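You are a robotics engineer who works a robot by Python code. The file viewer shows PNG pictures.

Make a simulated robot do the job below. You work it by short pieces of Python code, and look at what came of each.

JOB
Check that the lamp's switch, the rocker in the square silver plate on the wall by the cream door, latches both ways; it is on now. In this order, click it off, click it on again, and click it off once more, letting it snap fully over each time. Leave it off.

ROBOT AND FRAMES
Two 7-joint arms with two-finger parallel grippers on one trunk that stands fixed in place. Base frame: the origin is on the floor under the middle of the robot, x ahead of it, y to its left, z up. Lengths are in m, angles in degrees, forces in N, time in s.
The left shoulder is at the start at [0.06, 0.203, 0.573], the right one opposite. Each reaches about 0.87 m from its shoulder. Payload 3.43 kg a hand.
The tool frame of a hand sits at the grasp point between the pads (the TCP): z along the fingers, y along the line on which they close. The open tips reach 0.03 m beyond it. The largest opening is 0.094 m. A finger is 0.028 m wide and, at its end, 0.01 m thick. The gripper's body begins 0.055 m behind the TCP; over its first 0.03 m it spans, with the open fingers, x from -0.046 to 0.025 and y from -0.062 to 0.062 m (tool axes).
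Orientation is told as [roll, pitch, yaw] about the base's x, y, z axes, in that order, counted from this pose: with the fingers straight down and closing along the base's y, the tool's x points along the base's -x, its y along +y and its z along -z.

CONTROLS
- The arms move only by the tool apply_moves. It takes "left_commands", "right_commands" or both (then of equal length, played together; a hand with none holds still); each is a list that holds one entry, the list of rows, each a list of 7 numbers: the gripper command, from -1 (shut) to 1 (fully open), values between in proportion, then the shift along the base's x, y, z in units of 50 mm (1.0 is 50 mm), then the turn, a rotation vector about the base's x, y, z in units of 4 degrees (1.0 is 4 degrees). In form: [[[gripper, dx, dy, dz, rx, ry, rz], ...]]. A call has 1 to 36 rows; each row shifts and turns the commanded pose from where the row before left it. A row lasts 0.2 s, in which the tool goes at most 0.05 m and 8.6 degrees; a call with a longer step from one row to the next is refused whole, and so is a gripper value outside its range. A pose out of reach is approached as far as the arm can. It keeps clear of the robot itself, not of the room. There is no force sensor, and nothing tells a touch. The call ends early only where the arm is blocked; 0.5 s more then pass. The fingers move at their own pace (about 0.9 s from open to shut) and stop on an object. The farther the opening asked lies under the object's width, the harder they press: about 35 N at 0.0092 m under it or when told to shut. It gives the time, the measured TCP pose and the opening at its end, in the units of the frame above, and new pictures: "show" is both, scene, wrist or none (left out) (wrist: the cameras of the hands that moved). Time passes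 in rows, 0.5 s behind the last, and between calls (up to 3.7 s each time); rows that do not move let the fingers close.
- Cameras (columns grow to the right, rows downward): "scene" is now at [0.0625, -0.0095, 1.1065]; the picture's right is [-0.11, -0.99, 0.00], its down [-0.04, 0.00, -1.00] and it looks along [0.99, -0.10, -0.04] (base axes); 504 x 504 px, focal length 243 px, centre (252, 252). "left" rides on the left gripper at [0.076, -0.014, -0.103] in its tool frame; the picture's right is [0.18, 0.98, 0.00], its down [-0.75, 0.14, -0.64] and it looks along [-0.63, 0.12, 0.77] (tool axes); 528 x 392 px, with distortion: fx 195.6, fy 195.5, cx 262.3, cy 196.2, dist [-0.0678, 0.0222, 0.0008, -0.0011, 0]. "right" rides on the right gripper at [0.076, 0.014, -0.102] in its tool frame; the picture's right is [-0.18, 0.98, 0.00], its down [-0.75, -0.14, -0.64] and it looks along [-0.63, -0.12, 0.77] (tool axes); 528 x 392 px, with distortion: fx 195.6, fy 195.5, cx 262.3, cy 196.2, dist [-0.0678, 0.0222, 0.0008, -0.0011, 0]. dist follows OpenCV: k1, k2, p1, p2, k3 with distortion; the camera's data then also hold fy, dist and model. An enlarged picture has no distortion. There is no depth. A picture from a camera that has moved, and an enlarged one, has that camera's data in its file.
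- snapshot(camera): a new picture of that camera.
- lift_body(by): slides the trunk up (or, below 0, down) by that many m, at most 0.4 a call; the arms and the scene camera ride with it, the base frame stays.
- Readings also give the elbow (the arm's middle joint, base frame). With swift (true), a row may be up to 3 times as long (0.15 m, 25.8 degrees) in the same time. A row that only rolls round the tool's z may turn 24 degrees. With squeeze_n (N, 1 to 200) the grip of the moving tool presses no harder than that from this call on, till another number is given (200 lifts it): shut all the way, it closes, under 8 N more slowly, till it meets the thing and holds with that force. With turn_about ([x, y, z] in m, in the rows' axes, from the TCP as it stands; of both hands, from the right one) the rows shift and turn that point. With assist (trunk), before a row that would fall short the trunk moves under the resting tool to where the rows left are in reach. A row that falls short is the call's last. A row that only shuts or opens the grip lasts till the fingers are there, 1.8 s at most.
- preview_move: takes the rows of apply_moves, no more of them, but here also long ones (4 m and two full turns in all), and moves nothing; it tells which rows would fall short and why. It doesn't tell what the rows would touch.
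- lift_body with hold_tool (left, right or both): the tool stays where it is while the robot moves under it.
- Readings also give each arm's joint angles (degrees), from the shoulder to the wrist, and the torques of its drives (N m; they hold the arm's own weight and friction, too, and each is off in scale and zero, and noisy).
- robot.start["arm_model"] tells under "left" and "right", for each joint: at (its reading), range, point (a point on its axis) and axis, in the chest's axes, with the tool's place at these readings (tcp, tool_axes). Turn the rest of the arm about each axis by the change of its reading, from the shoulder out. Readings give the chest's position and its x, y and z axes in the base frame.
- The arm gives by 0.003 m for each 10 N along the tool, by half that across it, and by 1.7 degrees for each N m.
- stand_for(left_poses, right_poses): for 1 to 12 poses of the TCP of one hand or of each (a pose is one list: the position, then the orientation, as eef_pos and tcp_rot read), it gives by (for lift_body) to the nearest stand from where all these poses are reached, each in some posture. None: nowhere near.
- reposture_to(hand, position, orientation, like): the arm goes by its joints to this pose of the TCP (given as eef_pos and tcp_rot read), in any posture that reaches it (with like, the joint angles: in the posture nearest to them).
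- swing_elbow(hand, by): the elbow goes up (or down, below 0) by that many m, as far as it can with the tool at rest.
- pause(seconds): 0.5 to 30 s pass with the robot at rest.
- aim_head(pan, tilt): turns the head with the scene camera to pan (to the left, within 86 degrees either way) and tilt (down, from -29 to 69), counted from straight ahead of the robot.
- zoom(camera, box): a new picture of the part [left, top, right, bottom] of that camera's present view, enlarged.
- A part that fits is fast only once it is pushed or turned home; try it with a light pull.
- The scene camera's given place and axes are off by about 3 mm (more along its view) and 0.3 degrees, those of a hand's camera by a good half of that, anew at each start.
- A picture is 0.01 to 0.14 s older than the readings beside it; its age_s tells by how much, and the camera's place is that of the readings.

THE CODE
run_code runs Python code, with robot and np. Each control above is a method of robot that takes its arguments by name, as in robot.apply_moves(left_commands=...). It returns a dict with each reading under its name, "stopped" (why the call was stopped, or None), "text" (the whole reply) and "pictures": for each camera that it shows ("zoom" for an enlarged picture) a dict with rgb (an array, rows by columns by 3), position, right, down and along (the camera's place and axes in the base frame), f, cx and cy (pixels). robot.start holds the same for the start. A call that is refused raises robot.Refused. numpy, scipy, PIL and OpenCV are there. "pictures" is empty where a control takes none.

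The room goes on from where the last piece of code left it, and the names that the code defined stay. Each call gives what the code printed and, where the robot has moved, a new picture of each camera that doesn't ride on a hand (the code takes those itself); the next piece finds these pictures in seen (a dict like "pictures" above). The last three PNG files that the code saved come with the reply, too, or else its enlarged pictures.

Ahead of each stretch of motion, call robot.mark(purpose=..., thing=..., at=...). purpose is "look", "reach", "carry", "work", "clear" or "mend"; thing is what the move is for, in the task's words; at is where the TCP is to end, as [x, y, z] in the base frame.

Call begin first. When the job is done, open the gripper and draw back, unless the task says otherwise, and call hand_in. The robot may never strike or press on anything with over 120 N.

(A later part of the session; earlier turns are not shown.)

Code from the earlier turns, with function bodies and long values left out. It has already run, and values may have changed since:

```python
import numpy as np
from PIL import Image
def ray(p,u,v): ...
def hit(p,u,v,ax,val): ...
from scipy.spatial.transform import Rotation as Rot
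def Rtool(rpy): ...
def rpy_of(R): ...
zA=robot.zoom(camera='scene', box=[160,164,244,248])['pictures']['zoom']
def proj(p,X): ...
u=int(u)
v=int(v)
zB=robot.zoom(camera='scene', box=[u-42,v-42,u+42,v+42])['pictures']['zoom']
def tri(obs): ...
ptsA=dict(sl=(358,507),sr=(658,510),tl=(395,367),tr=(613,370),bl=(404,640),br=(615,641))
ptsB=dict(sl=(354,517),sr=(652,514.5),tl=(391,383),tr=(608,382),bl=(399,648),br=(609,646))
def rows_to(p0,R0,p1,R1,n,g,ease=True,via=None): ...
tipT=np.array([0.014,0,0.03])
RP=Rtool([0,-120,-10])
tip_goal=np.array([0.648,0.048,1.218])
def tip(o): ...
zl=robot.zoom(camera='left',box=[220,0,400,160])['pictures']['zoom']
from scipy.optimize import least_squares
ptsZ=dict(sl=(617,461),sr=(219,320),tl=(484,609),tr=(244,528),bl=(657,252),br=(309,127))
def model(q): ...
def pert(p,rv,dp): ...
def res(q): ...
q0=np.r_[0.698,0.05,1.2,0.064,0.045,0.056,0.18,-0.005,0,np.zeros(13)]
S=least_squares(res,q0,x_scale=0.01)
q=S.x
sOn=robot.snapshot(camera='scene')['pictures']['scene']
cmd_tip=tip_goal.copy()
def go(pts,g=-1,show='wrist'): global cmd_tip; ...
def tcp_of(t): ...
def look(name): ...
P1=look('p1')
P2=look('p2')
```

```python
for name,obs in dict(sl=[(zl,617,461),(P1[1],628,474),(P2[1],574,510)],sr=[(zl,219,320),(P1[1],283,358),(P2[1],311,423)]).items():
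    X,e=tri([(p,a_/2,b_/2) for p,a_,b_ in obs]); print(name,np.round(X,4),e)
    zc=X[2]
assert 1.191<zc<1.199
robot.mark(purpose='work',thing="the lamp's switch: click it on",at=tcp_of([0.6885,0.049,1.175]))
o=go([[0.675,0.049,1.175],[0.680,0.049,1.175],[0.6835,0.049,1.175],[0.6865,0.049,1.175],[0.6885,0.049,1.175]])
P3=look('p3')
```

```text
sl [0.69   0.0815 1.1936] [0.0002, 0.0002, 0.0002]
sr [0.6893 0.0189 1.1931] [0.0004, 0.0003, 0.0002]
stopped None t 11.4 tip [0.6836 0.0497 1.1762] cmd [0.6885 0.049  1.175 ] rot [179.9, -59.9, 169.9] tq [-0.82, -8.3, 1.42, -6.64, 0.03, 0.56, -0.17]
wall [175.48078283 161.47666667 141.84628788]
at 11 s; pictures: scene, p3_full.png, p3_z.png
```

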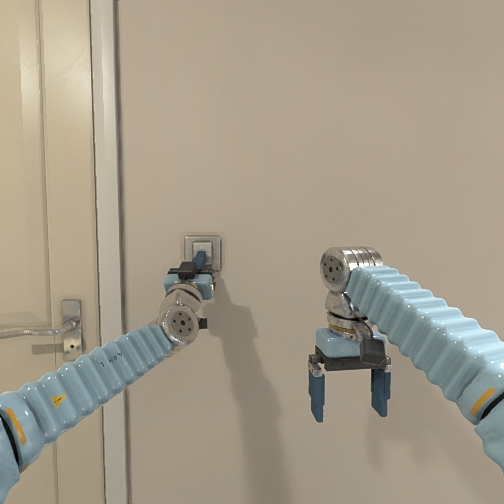

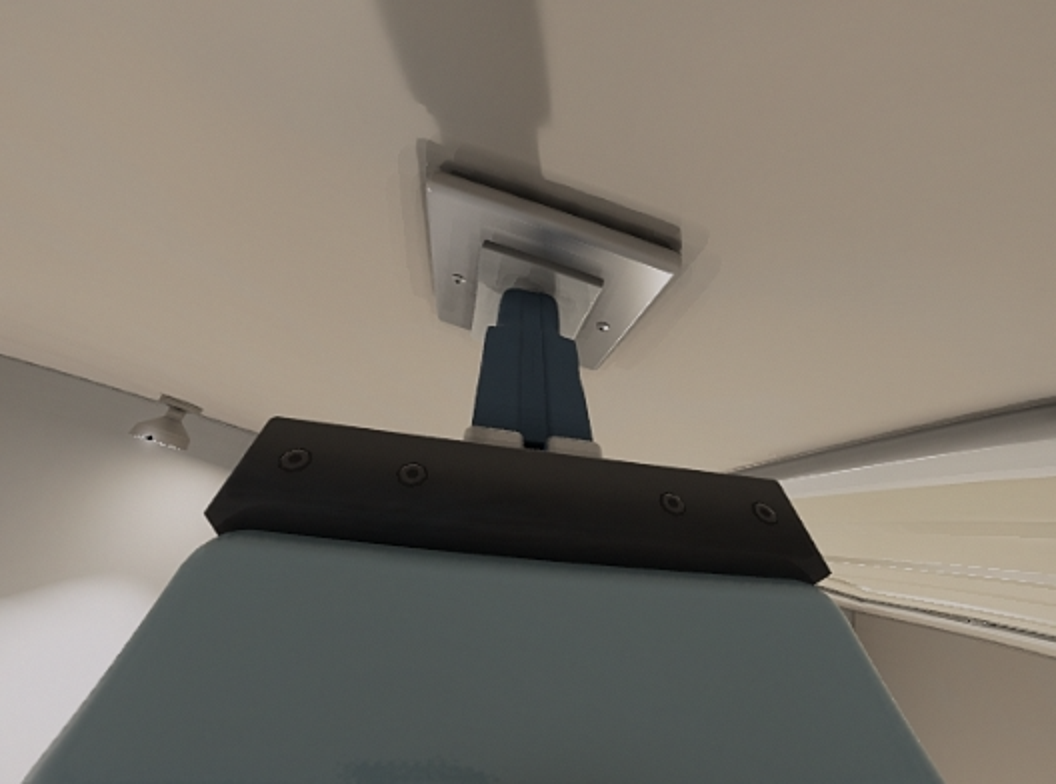

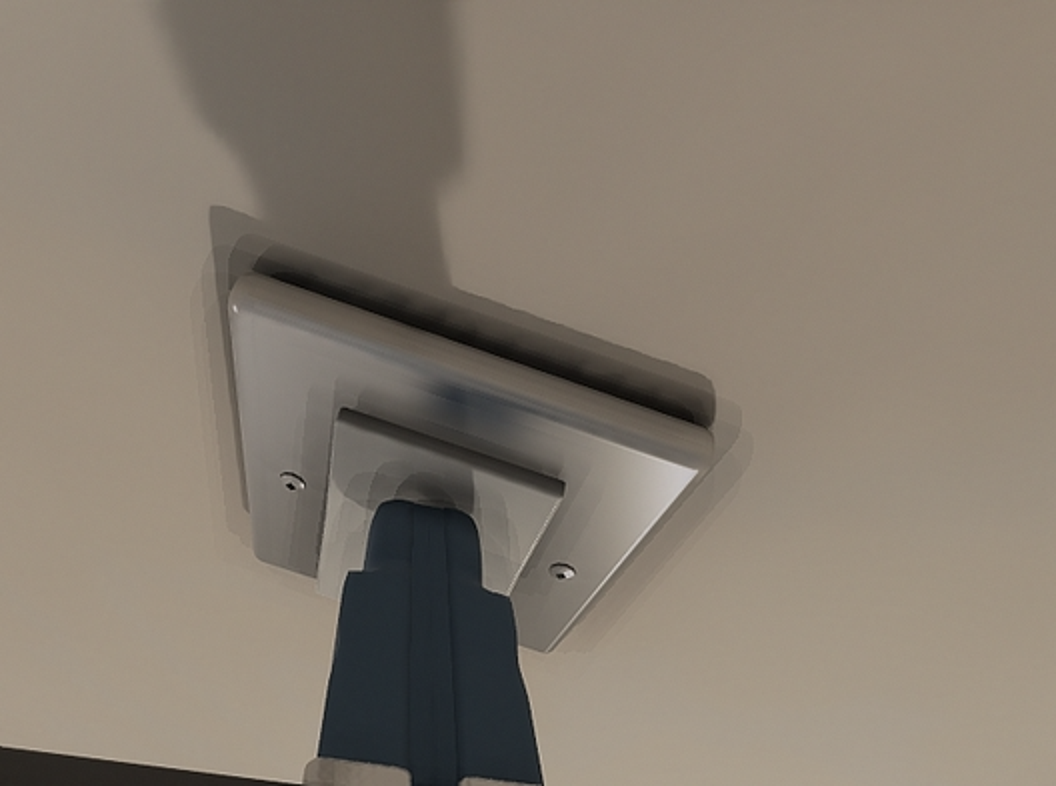

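```python
robot.mark(purpose='reach',thing="the lamp's switch (upper half of the rocker)",at=tcp_of([0.668,0.049,1.211]))
o=go([[0.679,0.049,1.175],[0.668,0.049,1.179],[0.664,0.049,1.191],[0.664,0.049,1.204],[0.668,0.049,1.211]])
P4=look('p4')
```

```text
stopped None t 12.9 tip [0.6671 0.0489 1.2128] cmd [0.668 0.049 1.211] rot [180.0, -59.9, 170.1] tq [-2.96, -10.48, 3.41, -6.67, -0.42, 0.81, -0.16]
wall [175.50207071 161.49820707 141.86714646]
at 13 s; pictures: scene, p4_full.png, p4_z.png
```

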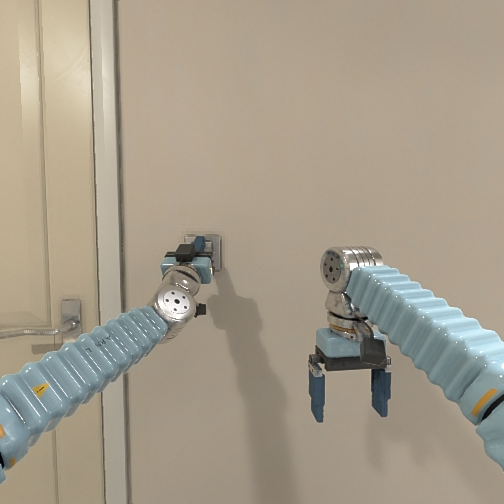

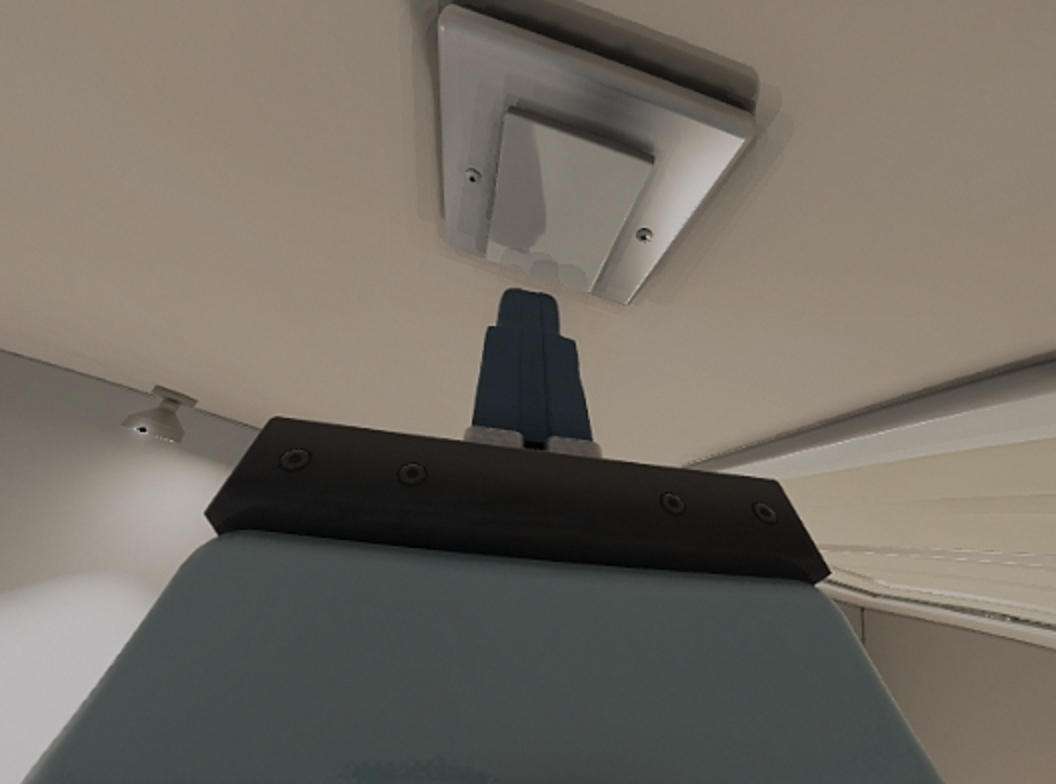

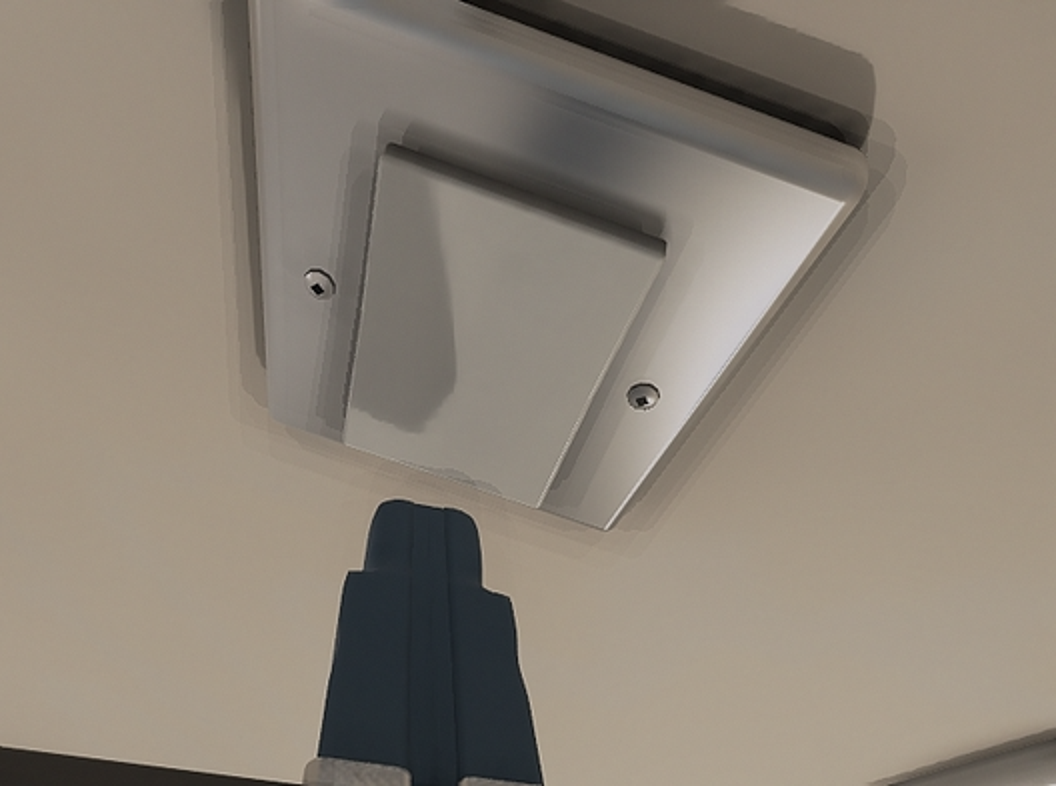

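```python
robot.mark(purpose='work',thing="the lamp's switch: click it off once more",at=tcp_of([0.689,0.049,1.2115]))
o=go([[0.675,0.049,1.2115],[0.6805,0.049,1.2115],[0.684,0.049,1.2115],[0.687,0.049,1.2115],[0.689,0.049,1.2115]])
P5=look('p5')
Image.fromarray(np.clip(P5[1]['rgb'].astype(float)*2.5,0,255).astype(np.uint8)).resize((1056,786),Image.BICUBIC).save('p5_z.png')
```

```text
stopped None t 14.3 tip [0.6856 0.0495 1.2129] cmd [0.689  0.049  1.2115] rot [179.9, -59.9, 170.1] tq [-0.61, -8.86, 1.25, -7.51, -0.16, 0.8, -0.19]
wall [79.49237374 72.43823232 63.39007576]
at 14 s; pictures: scene, p5_full.png, p5_z.png
```

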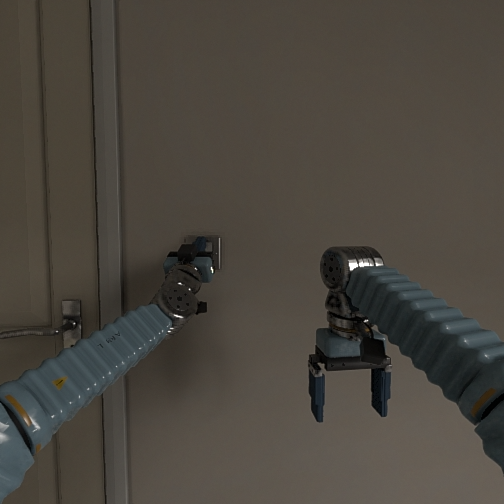

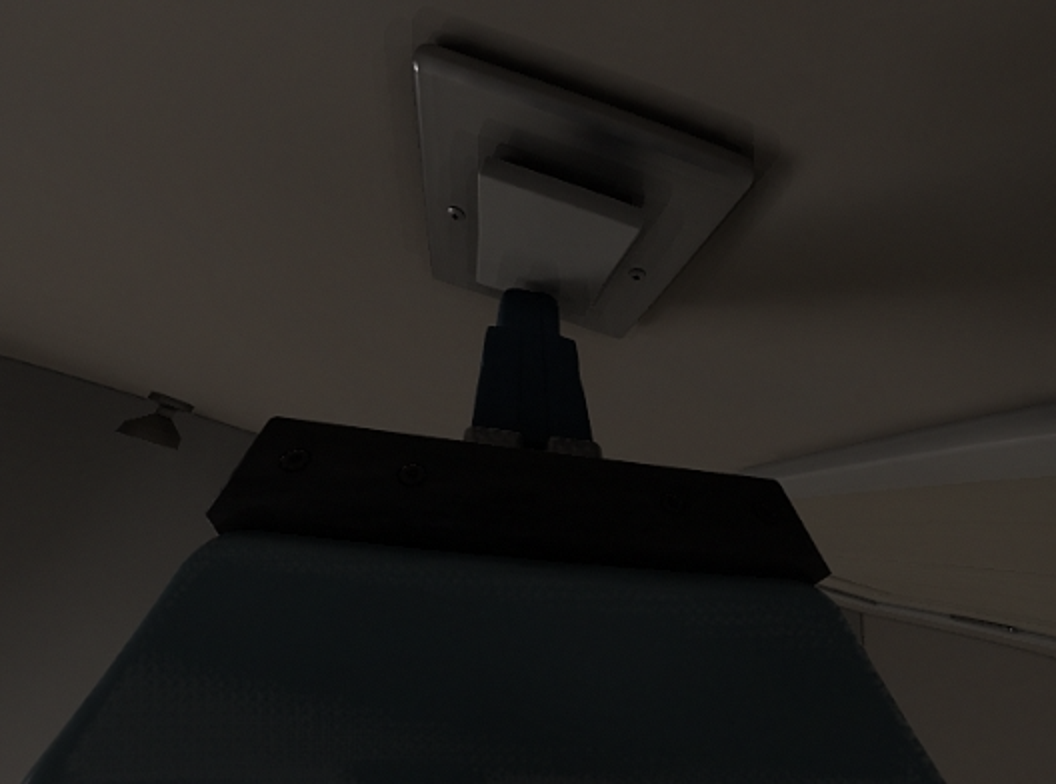

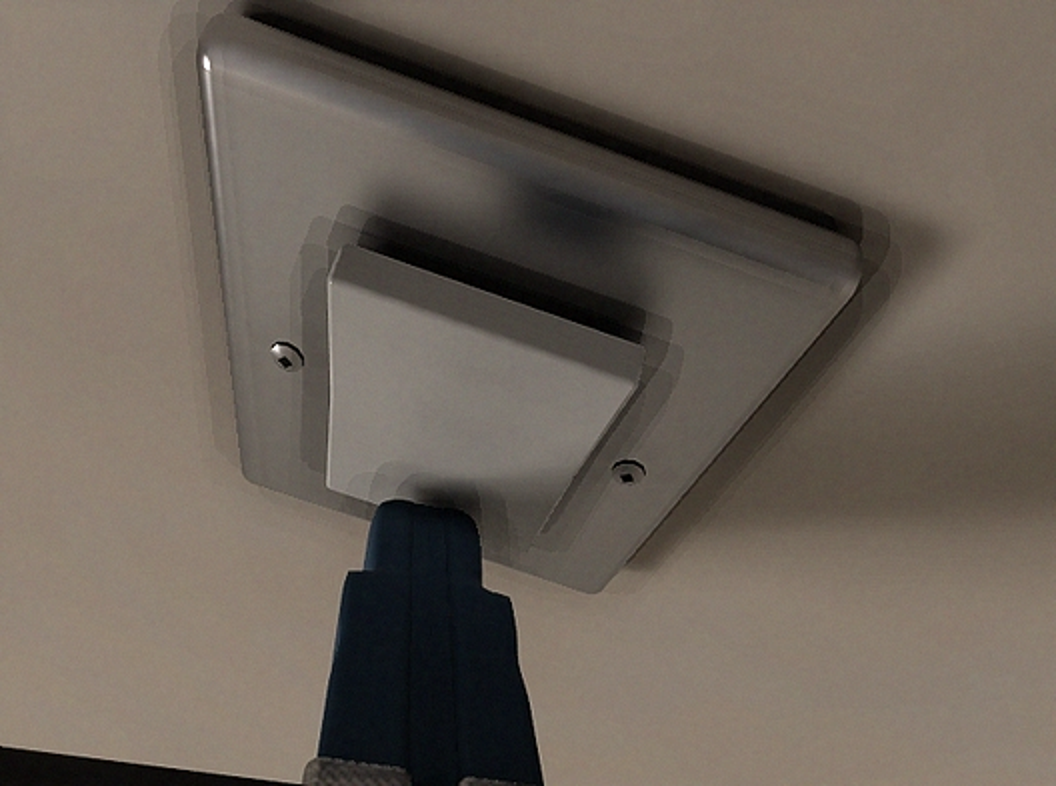

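```python
pts=[[0.679,0.049,1.2115],[0.660,0.051,1.207],[0.634,0.058,1.195],[0.607,0.068,1.179],[0.582,0.079,1.162],[0.563,0.088,1.149],[0.553,0.093,1.142],[0.550,0.094,1.140]]
gs=[-1,-1,1,1,1,1,1,1]
rows=[];c=cmd_tip.copy()
for p,g in zip(pts,gs):
    p=np.array(p); rows.append([g]+[float(x) for x in (p-c)/0.05]+[0,0,0]); c=p
pv=robot.preview_move(left_commands=[rows])['text']; print(pv)
assert 'every row' in pv
robot.mark(purpose='clear',thing="the lamp's switch",at=tcp_of(pts[-1]))
o=robot.apply_moves(left_commands=[rows],show='wrist'); print(o['text'])
zE=robot.zoom(camera='scene', box=[u-42,v-42,u+42,v+42])['pictures']['zoom']
Image.fromarray(zE['rgb']).resize((1008,1008),Image.BICUBIC).save('zE.png')
Image.fromarray(np.clip(o['pictures']['left']['rgb'].astype(float)*2.5,0,255).astype(np.uint8)).resize((1056,784),Image.BICUBIC).save('lE.png')
```

```text
every row is in reach
time: 16.5
left_eef_pos: [0.5179, 0.0999, 1.1389]
left_tcp_rot: [179.9, -59.9, 170.2]
left_width: 0.0936
left_joint angles: [-28.5, -2.5, 5.0, 106.9, -161.5, 41.2, 138.5]
left_joint torques: [-1.49, -3.82, 3.48, -7.38, -0.36, 0.84, -0.23]
left_elbow: [0.079, 0.3084, 1.0187]
right_eef_pos: [0.4241, -0.2033, 0.9747]
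right_tcp_rot: [-0.1, 0.1, 0.1]
right_width: 0.0939
right_joint angles: [-45.0, 13.8, -28.3, 59.1, -13.9, 114.1, 11.9]
right_joint torques: [-3.71, -5.5, 1.07, -4.65, -0.01, 0.09, 0.04]
right_elbow: [0.1529, -0.2486, 1.0179]
left joints allow a turn about the tool's z of: [310.0, -30.0]
trunk travel left (down, up): [-0.246, 0.004]
chest position: [0.0007, 0.0003, 0.6896]
chest axes: [[1.0, 0.0001, -0.0018], [-0.0001, 1.0, 0.0], [0.0018, 0.0, 1.0]]
head pan, tilt: [-6.0, 2.0]
at 17 s; pictures: scene, zE.png, lE.png
```

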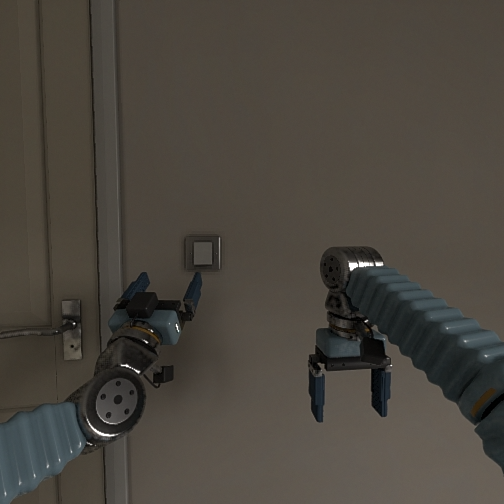

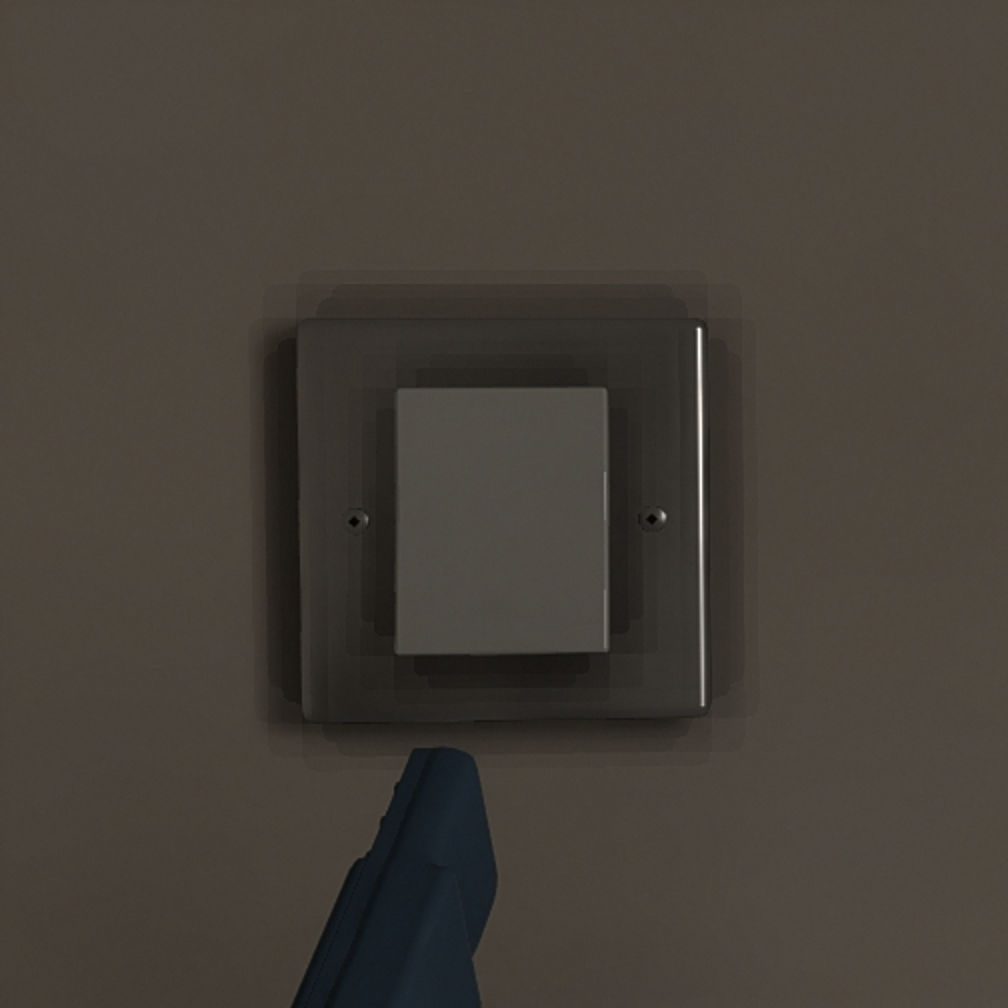

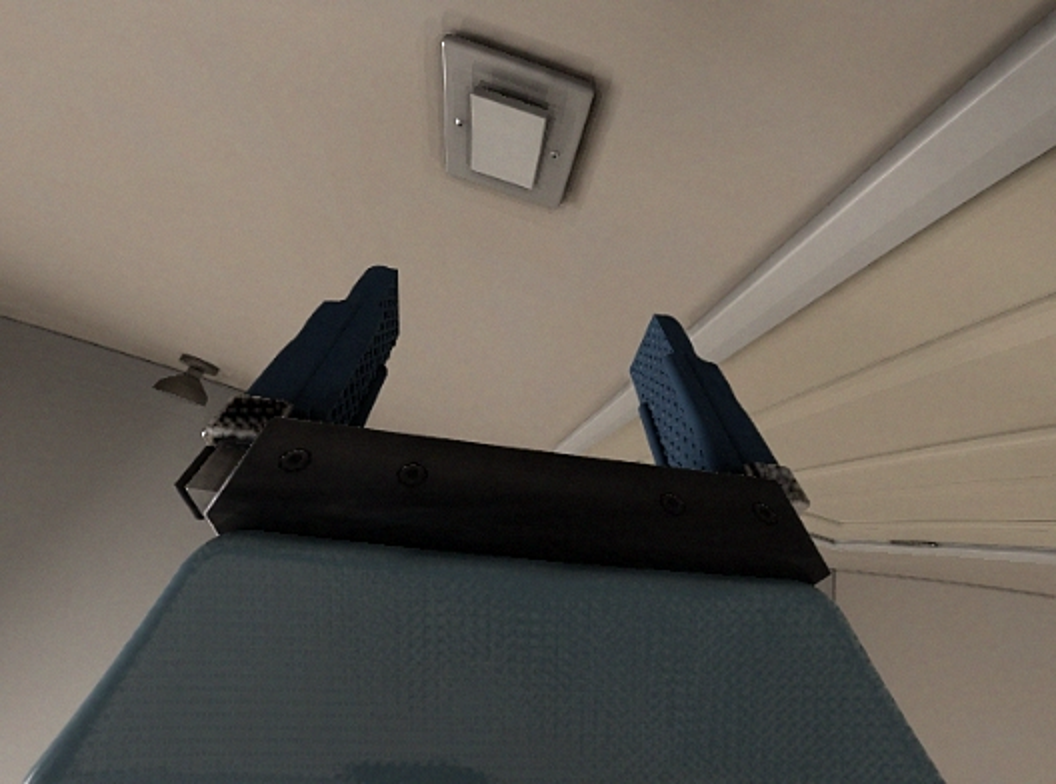

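Request:
hand_in()

```text
Handed in.
```

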